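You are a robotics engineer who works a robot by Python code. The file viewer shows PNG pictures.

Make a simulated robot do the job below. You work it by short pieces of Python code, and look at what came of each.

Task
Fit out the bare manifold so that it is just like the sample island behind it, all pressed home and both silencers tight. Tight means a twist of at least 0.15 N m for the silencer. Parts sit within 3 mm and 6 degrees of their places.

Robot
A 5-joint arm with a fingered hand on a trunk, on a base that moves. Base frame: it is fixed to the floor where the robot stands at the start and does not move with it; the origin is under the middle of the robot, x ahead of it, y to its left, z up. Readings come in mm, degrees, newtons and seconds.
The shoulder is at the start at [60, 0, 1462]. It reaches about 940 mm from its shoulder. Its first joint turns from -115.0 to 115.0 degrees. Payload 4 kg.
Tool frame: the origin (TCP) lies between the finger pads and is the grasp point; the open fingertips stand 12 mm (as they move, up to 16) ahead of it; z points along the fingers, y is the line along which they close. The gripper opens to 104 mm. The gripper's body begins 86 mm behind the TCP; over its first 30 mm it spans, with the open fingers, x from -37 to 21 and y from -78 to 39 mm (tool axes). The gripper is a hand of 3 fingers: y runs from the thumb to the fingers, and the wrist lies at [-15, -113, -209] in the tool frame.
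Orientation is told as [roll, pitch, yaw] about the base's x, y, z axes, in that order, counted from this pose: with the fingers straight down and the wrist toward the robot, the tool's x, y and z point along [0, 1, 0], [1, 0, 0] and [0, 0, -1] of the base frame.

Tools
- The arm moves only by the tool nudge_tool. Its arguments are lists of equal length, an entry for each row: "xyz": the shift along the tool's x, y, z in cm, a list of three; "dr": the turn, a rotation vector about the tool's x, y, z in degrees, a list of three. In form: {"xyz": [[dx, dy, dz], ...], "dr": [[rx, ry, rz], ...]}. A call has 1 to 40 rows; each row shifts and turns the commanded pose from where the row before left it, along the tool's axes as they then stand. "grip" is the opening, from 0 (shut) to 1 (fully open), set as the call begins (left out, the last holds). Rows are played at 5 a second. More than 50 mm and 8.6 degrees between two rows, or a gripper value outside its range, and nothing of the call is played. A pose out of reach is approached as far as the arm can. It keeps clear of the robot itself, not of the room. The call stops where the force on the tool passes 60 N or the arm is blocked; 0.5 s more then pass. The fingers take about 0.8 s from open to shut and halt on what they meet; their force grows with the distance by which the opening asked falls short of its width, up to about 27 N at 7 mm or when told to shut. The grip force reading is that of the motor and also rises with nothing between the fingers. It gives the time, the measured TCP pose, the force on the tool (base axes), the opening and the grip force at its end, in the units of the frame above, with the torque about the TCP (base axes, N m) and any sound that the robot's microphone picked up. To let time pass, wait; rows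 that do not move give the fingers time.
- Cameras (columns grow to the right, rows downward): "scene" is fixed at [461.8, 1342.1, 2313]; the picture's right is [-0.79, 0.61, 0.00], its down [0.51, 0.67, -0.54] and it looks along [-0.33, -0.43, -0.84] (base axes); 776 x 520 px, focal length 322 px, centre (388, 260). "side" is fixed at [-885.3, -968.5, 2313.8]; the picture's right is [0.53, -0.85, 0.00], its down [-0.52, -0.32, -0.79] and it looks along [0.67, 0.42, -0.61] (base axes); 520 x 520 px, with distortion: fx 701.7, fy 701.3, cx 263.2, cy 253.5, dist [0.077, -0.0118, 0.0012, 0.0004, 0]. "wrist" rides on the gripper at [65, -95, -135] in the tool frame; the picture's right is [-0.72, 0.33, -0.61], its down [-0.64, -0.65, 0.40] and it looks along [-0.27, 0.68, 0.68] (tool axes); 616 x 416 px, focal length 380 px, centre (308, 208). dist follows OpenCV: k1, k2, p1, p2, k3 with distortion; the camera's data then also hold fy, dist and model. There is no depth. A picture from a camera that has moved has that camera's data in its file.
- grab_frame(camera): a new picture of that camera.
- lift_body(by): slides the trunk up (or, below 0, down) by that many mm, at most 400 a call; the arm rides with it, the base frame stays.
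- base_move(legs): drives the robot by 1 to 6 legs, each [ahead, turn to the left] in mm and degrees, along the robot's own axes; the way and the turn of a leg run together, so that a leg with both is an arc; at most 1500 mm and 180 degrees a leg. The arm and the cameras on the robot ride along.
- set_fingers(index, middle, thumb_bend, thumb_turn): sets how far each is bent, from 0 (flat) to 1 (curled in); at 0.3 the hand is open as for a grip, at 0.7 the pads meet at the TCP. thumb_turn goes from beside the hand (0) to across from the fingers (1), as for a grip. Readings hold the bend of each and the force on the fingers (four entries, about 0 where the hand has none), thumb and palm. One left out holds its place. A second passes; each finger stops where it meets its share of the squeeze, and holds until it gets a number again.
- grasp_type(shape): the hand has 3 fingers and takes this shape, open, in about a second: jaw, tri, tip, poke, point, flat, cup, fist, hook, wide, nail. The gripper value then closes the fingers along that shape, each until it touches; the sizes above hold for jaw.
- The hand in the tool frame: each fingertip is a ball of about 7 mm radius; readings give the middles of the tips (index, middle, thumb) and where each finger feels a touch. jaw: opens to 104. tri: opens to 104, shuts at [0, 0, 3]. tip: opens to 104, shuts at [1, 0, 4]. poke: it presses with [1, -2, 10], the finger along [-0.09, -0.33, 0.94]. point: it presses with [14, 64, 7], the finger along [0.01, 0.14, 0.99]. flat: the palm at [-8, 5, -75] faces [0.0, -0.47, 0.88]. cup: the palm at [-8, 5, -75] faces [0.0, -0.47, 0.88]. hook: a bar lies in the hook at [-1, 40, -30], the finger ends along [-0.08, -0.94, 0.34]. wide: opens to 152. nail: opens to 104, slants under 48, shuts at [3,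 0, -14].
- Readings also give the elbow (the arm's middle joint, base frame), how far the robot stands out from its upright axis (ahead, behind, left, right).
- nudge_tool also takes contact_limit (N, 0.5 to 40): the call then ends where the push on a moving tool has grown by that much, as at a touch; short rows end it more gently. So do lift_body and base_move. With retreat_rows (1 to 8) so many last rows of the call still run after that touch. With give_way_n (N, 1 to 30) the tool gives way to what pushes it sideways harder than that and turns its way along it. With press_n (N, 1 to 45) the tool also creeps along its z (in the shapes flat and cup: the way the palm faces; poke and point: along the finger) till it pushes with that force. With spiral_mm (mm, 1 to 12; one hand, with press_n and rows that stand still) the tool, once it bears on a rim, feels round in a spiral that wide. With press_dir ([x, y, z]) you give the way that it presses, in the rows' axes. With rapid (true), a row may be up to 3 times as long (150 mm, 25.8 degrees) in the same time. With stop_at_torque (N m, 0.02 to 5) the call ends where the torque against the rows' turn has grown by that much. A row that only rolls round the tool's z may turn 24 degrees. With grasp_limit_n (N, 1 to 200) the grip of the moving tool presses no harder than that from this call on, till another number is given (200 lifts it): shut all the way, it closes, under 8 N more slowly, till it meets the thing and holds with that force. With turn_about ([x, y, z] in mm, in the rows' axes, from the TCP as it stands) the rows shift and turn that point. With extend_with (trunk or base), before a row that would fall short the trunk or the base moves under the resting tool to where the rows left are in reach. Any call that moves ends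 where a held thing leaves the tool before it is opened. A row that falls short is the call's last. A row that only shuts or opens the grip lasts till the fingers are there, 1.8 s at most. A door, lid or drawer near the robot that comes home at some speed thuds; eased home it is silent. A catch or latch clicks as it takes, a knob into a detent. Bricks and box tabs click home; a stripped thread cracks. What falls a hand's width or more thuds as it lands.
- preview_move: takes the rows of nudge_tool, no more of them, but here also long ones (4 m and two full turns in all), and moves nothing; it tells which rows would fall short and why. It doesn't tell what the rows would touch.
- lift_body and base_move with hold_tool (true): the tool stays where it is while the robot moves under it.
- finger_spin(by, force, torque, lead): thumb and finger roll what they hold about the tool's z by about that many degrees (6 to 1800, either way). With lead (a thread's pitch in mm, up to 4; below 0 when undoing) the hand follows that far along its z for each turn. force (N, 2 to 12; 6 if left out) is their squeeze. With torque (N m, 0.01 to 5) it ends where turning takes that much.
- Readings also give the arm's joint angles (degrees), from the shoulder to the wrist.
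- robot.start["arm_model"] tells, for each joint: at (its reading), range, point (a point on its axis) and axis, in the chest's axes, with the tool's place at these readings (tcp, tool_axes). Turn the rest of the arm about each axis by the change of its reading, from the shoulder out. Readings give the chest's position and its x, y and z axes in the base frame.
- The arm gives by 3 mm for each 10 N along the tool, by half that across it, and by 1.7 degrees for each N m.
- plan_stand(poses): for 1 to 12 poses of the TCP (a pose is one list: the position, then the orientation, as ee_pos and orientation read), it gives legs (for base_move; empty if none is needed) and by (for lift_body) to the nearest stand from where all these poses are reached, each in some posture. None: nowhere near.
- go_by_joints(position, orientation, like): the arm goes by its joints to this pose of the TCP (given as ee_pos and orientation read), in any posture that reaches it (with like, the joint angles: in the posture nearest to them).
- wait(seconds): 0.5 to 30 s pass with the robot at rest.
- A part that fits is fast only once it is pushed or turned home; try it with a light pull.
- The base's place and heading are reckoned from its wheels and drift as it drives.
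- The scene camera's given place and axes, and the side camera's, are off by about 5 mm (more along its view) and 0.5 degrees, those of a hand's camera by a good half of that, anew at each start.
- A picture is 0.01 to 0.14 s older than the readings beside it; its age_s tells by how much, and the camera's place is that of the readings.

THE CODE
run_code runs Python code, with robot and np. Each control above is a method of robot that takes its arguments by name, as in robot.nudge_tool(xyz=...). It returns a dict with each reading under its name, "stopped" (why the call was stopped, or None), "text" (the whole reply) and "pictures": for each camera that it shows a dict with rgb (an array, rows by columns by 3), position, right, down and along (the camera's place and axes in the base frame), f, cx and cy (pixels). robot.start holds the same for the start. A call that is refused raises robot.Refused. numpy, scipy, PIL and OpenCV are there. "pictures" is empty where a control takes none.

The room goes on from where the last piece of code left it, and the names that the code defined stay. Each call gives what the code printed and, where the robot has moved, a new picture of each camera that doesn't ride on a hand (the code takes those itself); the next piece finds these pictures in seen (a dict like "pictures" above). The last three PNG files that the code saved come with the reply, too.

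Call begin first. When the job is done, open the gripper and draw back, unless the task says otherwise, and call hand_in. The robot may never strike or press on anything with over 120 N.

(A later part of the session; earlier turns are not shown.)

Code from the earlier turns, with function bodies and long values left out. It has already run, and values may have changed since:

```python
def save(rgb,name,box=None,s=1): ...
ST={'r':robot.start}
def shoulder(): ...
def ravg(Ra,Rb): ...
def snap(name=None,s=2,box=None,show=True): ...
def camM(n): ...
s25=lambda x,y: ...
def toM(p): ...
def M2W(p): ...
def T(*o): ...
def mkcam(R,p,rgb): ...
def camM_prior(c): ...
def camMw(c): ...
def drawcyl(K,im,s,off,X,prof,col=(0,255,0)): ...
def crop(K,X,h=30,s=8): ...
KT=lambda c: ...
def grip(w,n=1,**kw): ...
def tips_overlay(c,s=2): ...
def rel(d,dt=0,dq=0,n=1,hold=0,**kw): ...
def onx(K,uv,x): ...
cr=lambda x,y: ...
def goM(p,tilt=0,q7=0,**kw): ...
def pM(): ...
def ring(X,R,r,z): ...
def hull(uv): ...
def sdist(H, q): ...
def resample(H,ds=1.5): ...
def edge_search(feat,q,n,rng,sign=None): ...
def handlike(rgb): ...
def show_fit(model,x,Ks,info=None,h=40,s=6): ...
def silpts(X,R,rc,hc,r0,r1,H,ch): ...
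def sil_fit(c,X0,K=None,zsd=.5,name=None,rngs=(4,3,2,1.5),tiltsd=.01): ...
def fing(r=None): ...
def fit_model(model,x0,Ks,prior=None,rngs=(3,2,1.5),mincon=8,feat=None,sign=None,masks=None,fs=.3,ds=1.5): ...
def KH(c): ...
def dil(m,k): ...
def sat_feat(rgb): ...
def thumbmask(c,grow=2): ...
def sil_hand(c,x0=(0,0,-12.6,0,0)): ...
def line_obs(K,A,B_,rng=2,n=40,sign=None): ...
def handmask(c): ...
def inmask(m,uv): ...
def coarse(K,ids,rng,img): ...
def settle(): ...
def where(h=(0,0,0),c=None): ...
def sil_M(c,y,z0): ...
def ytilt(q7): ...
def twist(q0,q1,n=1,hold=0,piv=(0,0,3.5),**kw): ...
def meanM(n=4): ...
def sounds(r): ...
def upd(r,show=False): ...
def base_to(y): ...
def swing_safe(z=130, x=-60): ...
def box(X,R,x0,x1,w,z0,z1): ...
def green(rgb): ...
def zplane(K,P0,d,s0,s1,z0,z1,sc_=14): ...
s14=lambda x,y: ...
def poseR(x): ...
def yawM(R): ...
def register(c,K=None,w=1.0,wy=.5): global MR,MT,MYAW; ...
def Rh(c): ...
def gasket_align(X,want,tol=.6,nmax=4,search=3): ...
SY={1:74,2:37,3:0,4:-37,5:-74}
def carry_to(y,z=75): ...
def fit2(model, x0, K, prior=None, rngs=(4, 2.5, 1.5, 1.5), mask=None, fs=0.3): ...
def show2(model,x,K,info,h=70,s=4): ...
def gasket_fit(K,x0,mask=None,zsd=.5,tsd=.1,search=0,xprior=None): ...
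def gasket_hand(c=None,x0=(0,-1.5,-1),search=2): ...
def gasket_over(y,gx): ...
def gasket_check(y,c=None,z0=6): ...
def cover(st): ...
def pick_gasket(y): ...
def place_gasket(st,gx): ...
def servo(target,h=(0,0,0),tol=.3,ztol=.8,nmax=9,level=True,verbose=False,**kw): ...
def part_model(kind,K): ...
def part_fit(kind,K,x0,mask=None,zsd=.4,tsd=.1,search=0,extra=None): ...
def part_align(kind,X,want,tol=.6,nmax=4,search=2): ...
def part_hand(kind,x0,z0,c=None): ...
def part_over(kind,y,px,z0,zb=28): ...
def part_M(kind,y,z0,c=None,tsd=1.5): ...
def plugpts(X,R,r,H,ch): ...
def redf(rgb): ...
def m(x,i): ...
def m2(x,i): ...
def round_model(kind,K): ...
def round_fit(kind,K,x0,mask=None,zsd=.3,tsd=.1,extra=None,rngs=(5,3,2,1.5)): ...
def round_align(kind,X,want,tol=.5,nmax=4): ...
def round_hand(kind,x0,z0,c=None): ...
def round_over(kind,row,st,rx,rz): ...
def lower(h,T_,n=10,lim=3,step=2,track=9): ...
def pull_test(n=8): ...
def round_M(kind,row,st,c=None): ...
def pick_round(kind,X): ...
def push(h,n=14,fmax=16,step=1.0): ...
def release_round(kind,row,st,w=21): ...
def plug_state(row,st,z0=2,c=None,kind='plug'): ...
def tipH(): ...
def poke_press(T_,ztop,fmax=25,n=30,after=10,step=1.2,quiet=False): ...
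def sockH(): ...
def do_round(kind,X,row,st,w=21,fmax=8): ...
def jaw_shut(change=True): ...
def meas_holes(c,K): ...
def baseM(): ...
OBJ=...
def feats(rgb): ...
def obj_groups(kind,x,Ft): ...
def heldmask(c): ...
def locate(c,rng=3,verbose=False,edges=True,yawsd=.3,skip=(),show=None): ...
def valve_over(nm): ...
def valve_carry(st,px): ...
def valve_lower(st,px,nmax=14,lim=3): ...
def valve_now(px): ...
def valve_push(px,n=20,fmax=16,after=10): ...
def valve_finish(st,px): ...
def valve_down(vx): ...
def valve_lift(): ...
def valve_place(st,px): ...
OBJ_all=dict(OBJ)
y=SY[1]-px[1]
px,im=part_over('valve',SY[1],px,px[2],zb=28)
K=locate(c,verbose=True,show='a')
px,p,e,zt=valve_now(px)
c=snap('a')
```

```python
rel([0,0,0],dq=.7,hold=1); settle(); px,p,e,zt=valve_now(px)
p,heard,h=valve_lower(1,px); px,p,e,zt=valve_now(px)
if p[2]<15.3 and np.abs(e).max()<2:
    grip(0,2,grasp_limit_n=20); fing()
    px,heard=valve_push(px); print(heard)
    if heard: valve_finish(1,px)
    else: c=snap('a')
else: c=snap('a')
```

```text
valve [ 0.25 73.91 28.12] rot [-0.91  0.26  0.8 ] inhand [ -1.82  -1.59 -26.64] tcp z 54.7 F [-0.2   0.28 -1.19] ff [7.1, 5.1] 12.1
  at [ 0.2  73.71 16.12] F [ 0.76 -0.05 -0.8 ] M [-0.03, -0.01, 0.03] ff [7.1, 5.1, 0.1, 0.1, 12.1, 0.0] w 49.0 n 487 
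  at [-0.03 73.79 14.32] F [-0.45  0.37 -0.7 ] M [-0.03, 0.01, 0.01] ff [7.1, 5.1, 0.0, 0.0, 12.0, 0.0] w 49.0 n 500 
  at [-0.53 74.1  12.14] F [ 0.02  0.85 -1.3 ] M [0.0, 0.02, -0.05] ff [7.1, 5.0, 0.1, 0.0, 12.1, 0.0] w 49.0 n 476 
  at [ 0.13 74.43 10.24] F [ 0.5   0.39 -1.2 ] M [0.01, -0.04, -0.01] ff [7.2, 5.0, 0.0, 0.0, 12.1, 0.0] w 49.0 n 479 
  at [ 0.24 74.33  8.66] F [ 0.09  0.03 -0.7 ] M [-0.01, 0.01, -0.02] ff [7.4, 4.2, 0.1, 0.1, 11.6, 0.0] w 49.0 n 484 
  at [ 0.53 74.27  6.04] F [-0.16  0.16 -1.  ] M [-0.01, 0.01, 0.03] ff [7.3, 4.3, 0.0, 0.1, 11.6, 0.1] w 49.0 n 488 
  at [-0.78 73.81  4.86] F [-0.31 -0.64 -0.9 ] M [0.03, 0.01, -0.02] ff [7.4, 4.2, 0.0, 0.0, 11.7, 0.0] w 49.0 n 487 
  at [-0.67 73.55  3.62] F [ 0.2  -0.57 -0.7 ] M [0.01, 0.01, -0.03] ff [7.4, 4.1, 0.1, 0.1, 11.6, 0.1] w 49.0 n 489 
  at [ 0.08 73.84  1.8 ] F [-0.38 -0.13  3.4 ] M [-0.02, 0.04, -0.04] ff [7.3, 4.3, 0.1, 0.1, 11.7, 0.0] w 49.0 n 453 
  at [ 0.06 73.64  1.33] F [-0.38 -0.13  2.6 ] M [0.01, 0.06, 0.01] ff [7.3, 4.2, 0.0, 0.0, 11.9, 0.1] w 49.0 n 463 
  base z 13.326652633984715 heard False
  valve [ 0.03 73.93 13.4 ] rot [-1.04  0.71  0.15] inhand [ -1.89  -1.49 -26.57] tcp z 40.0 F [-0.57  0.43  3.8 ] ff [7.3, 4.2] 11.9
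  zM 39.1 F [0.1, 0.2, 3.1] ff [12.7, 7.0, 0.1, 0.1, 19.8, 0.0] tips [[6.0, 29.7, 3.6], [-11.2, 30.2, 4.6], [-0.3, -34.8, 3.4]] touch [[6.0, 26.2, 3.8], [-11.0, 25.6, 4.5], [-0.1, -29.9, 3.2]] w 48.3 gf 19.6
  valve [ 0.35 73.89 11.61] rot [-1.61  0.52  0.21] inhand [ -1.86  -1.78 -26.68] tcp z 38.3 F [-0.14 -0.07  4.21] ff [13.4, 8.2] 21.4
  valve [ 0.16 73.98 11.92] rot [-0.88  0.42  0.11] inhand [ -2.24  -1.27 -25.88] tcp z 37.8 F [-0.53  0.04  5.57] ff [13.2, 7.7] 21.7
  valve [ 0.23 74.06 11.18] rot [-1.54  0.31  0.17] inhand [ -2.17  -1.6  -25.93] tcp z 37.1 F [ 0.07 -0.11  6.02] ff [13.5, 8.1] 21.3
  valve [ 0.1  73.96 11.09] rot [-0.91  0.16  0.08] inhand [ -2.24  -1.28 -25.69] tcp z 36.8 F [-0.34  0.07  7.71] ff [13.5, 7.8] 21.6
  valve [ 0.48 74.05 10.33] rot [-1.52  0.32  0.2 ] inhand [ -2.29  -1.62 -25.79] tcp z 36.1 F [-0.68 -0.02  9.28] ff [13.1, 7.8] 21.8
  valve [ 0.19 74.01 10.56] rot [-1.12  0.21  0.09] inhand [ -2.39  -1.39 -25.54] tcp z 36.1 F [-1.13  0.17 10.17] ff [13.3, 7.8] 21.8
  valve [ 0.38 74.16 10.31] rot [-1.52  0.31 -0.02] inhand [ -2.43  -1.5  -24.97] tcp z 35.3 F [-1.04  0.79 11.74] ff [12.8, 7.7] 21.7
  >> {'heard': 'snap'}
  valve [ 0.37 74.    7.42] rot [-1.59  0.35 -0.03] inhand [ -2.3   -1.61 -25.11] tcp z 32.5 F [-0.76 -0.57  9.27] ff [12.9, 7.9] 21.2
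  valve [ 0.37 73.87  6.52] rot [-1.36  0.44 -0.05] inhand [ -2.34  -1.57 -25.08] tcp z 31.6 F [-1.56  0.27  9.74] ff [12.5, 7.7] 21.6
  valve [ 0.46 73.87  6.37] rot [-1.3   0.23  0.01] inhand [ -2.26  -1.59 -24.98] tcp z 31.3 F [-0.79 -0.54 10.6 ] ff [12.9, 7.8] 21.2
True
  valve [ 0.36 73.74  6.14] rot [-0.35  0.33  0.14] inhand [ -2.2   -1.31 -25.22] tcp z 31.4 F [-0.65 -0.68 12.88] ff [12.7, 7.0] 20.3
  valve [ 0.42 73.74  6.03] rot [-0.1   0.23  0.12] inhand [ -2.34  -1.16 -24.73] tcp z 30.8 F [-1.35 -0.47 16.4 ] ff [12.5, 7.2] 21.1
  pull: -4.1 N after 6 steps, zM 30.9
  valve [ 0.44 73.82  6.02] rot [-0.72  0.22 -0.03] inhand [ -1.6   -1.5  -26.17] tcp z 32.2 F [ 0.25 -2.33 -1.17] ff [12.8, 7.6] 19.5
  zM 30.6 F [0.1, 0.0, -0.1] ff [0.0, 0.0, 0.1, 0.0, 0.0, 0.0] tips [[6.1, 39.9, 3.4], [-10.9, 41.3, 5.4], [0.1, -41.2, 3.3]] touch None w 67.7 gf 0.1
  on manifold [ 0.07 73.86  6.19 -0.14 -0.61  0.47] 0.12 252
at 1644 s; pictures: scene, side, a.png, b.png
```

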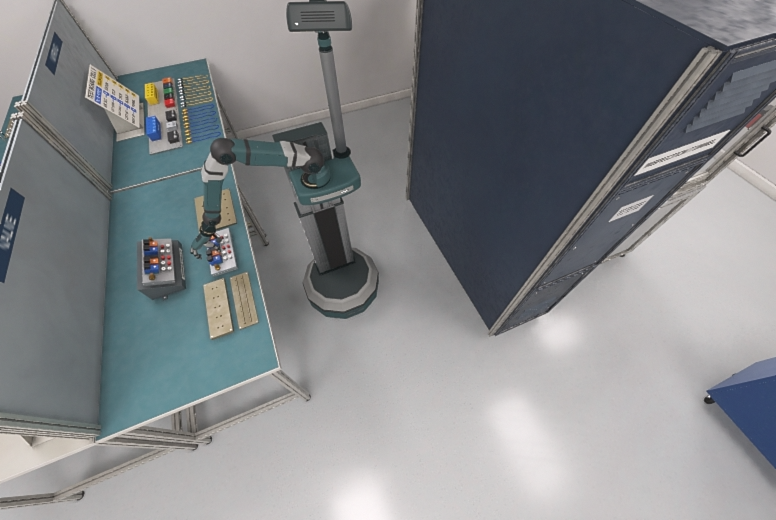

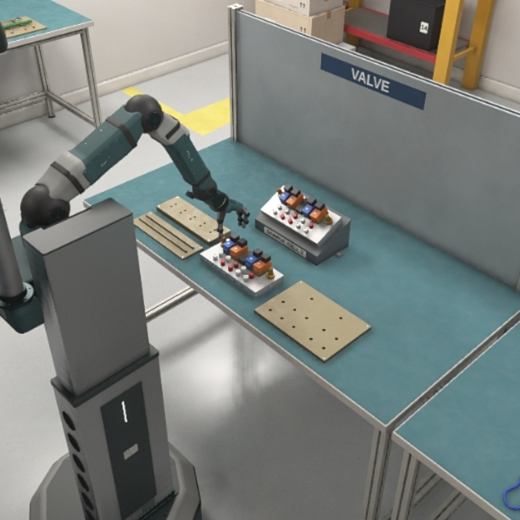

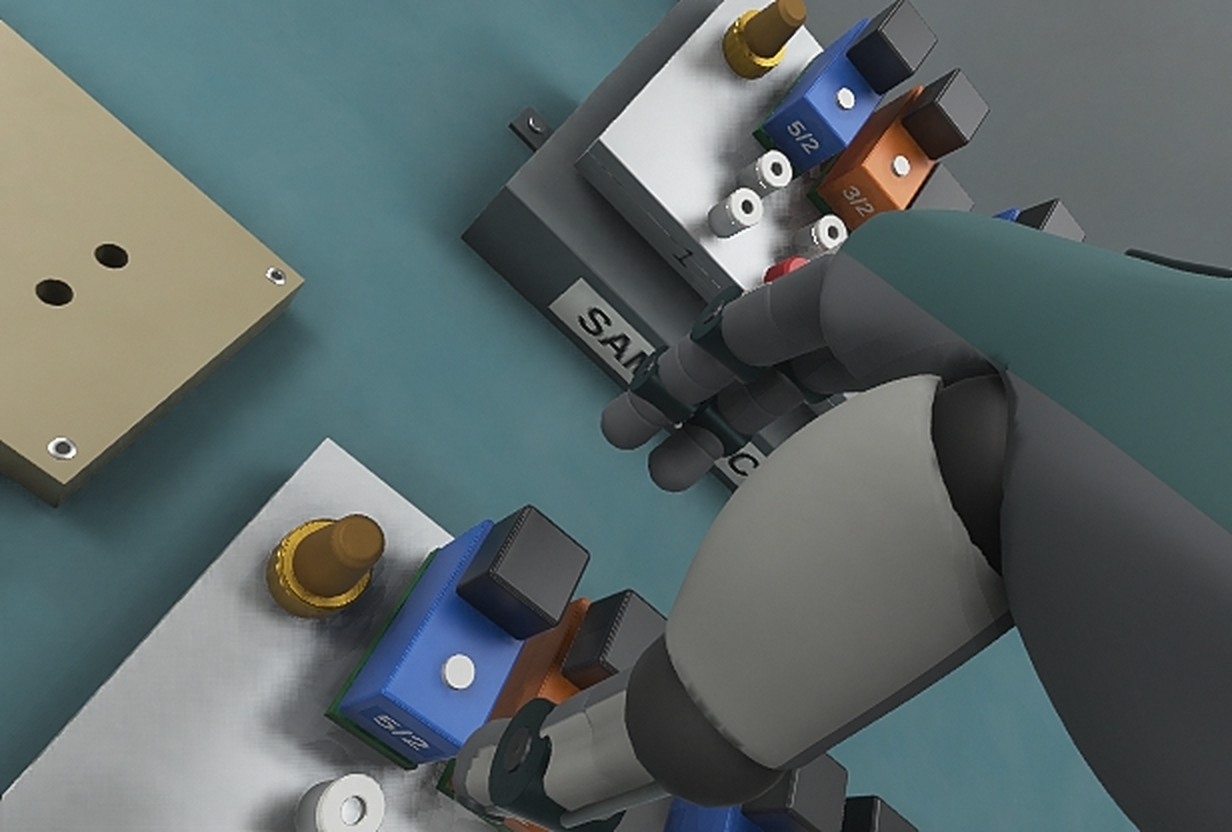

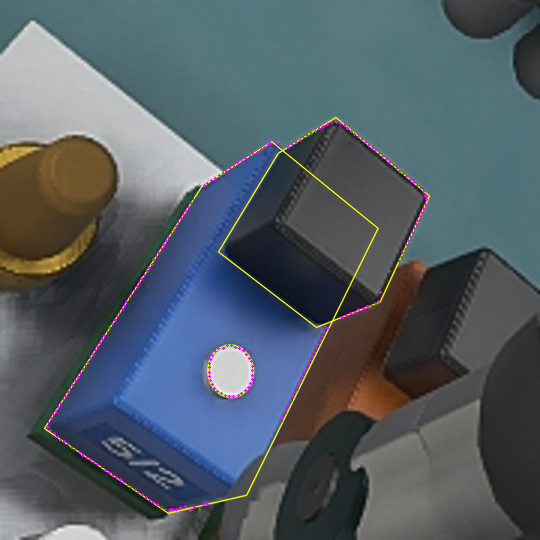

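```python
rel([0,0,65],n=3,hold=1); grip(104,3)
for k in ('v4','v5','plate'): OBJ[k]=OBJ_all[k]
goM([-110,-60,150],step=20); settle(); c=snap('a'); K=locate(c,rng=6,verbose=True); register(c,K,w=.5,wy=.3)
hm=handmask(c)
for nm,(kind,x0) in OBJ.items():
    if kind=='top': continue
    T_=np.array(x0[:3],float)
    try:
        if kind in('plug','fit'): x,info,im=round_fit(kind,K,T_,hm,zsd=3,tsd=1.5,extra=lambda x:(x[:2]-T_[:2])/.15,rngs=(2.5,2,1.5))
        else: x,info,im=part_fit(kind,K,T_,hm,zsd=3,tsd=1.5,extra=lambda x:(x[:2]-T_[:2])/.15)
        print(nm,kind,x,info['mad'],info['n'])
    except Exception as e: print(nm,'not visible',e)
goM([-20,-30,190],step=20); settle(); c=snap('b')
```

```text
loc n 2044 16 mad 0.19 tcpM [-110.06  -58.95  149.36] sd [0.15 0.17 0.14] ori [  0.1    0.02 -15.45] vs read [ 0.44 -1.06  0.81]
reg [612.33 -27.78 890.23] -19.14
r3 plug [-46.98  -0.02   0.01  -0.    -0.31  -0.61] 0.13 58
r5 plug [-47.   -74.02  -0.06  -0.01  -0.55  -0.19] 0.13 48
f3 plug [-70.98   0.    -0.02  -0.01   0.16  -0.27] 0.09 59
f2 plug [-71.01  37.02  -0.17  -0.01  -0.15  -0.26] 0.1 66
r1 fit [-47.    74.03   0.57  -0.01   0.26   0.22] 0.17 117
r2 fit [-46.98  36.98   0.58  -0.02  -0.01  -0.02] 0.19 130
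r4 fit [-46.98 -37.     0.5    0.02  -0.37   0.33] 0.22 107
f1 fit [-71.01  74.03   0.85  -0.     0.3   -0.08] 0.13 31
f4 fit [-71.   -37.02   0.91  -0.    -0.2   -0.08] 0.23 93
f5 fit [-71.01 -74.03   0.4   -0.    -0.34   0.37] 0.26 78
v2 valve [-0.09 36.98  6.41 -0.25  0.47  0.11] 0.28 207
v1 valve [-0.05 73.88  6.25 -0.15 -0.82  0.5 ] 0.19 228
v4 valve [  0.   -36.96   6.33  -0.28  -0.09   0.13] 0.11 179
v5 valve [  0.02 -73.93   6.    -0.41   0.25   0.54] 0.2 167
plate plate [-0.01 -0.21  6.85  0.19 -0.1   0.31] 0.19 142
at 1658 s; pictures: scene, side, a.png, b.png
```

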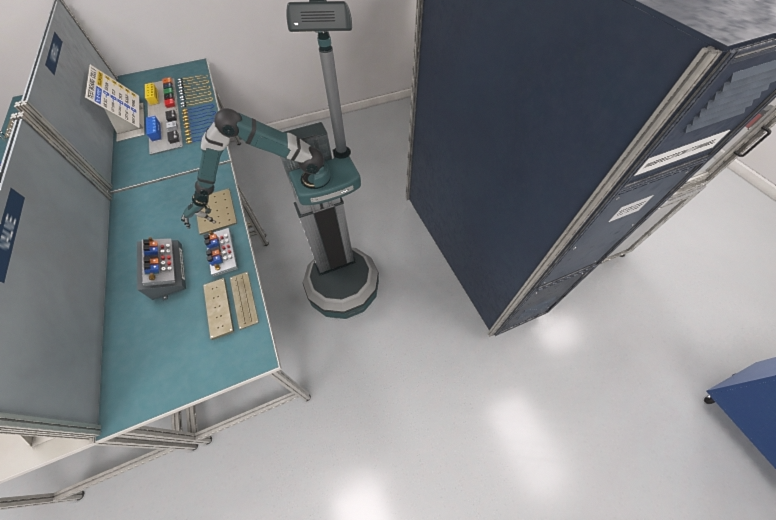

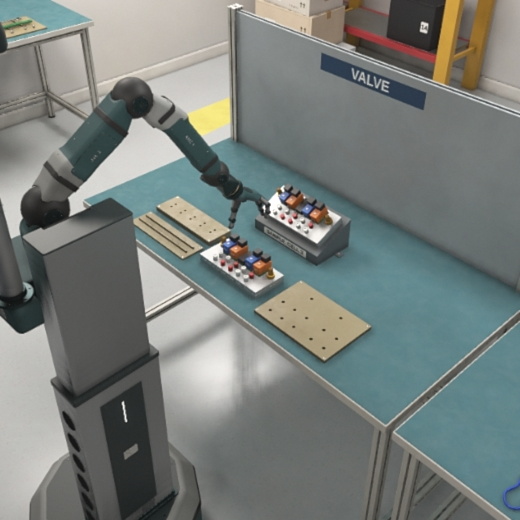

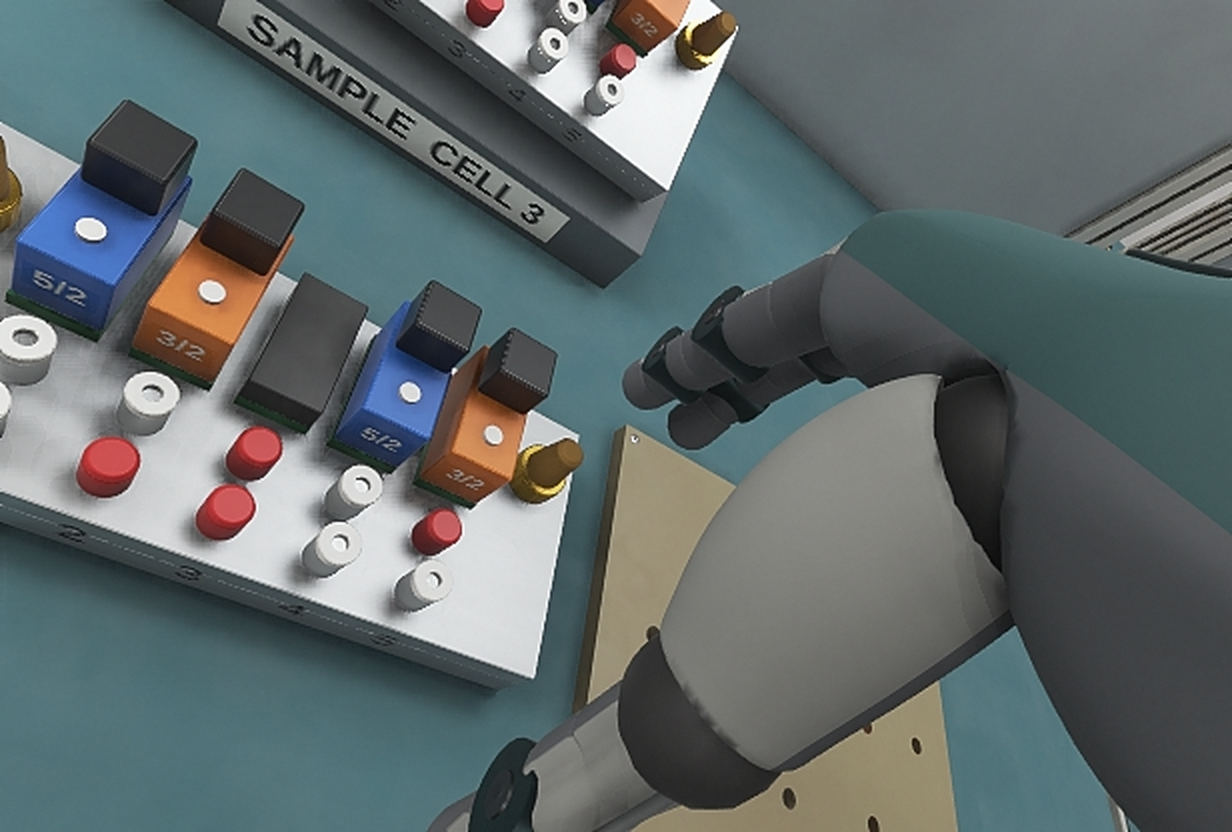

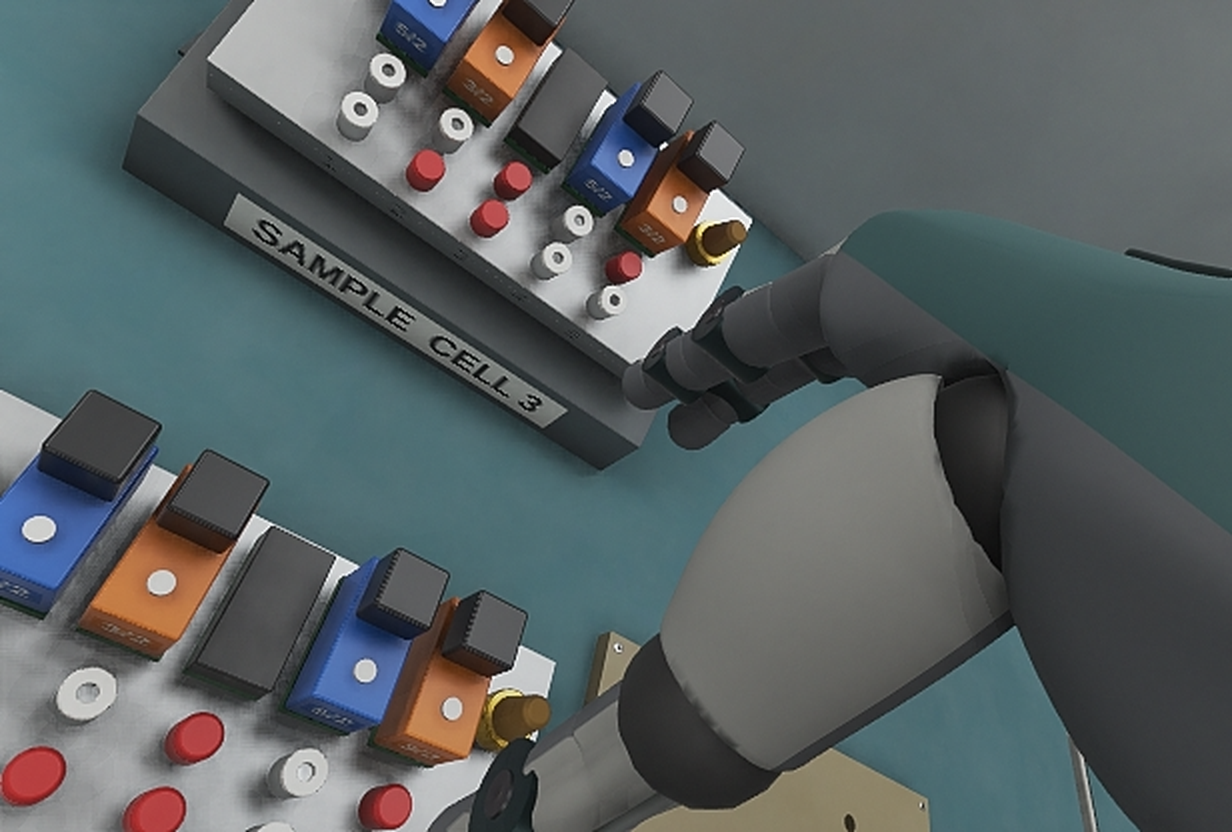

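```python
goM([-140,40,230],step=20); settle(); fing(); c=snap('a')
```

```text
zM 228.7 F [0.1, 0.2, 0.3] ff [0.1, 0.0, 0.1, 0.0, 0.0, 0.0] tips [[5.8, 57.8, 3.6], [-11.1, 59.0, 3.9], [-0.3, -60.0, 0.5]] touch None w 94.9 gf 0.0
at 1662 s; pictures: scene, side, a.png
```

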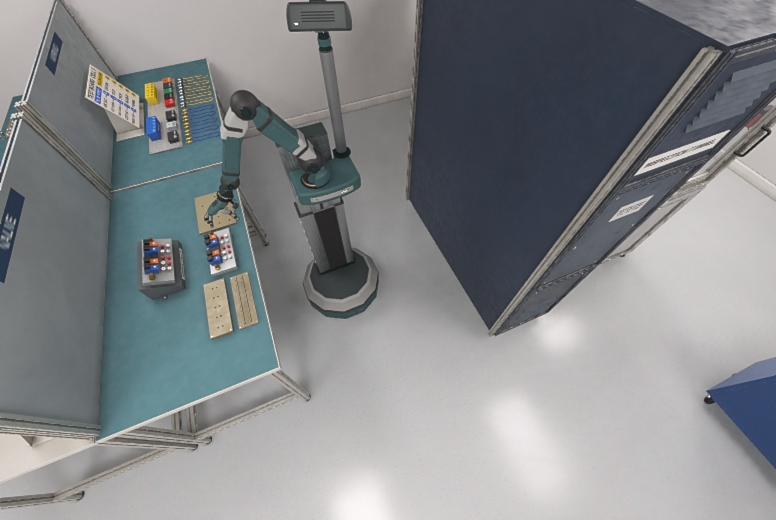

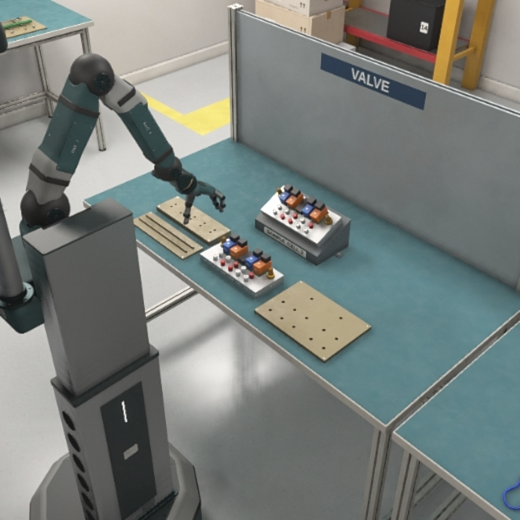

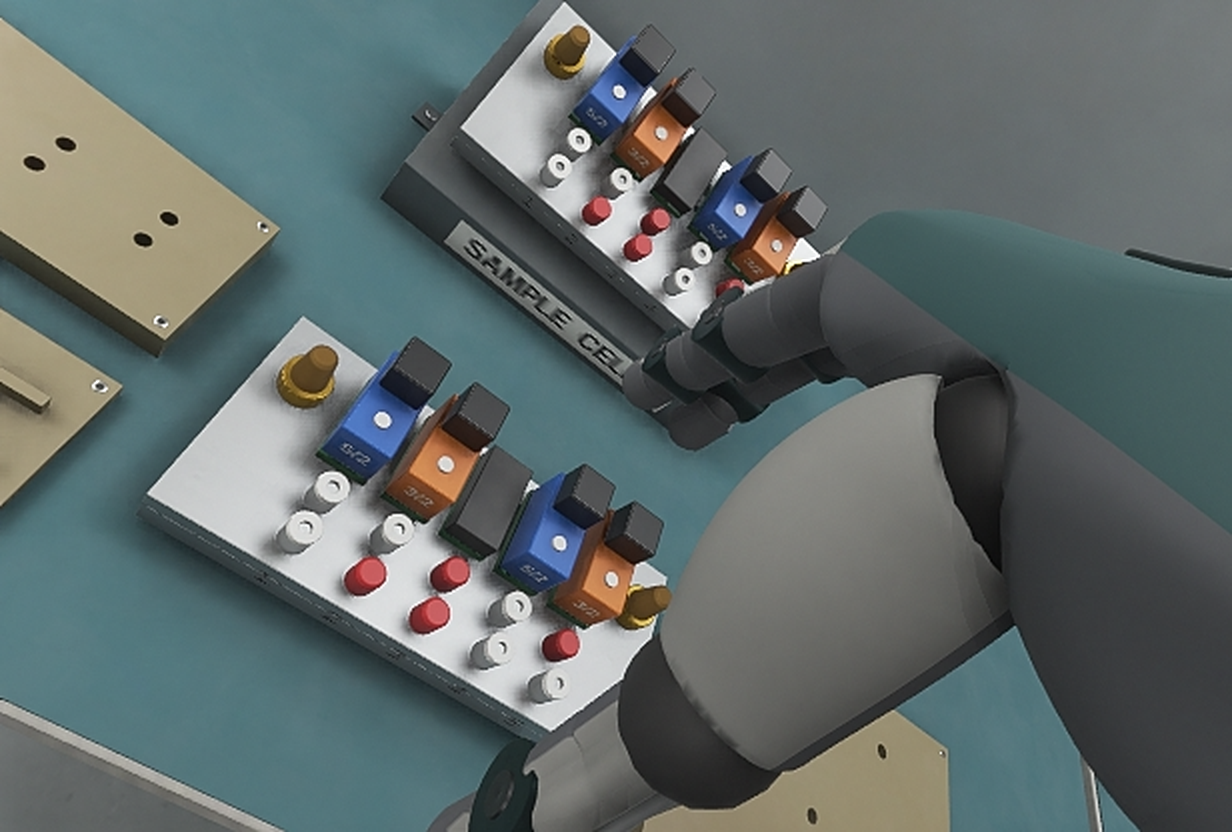

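Request:
hand_in()

```text
Handed in.
```

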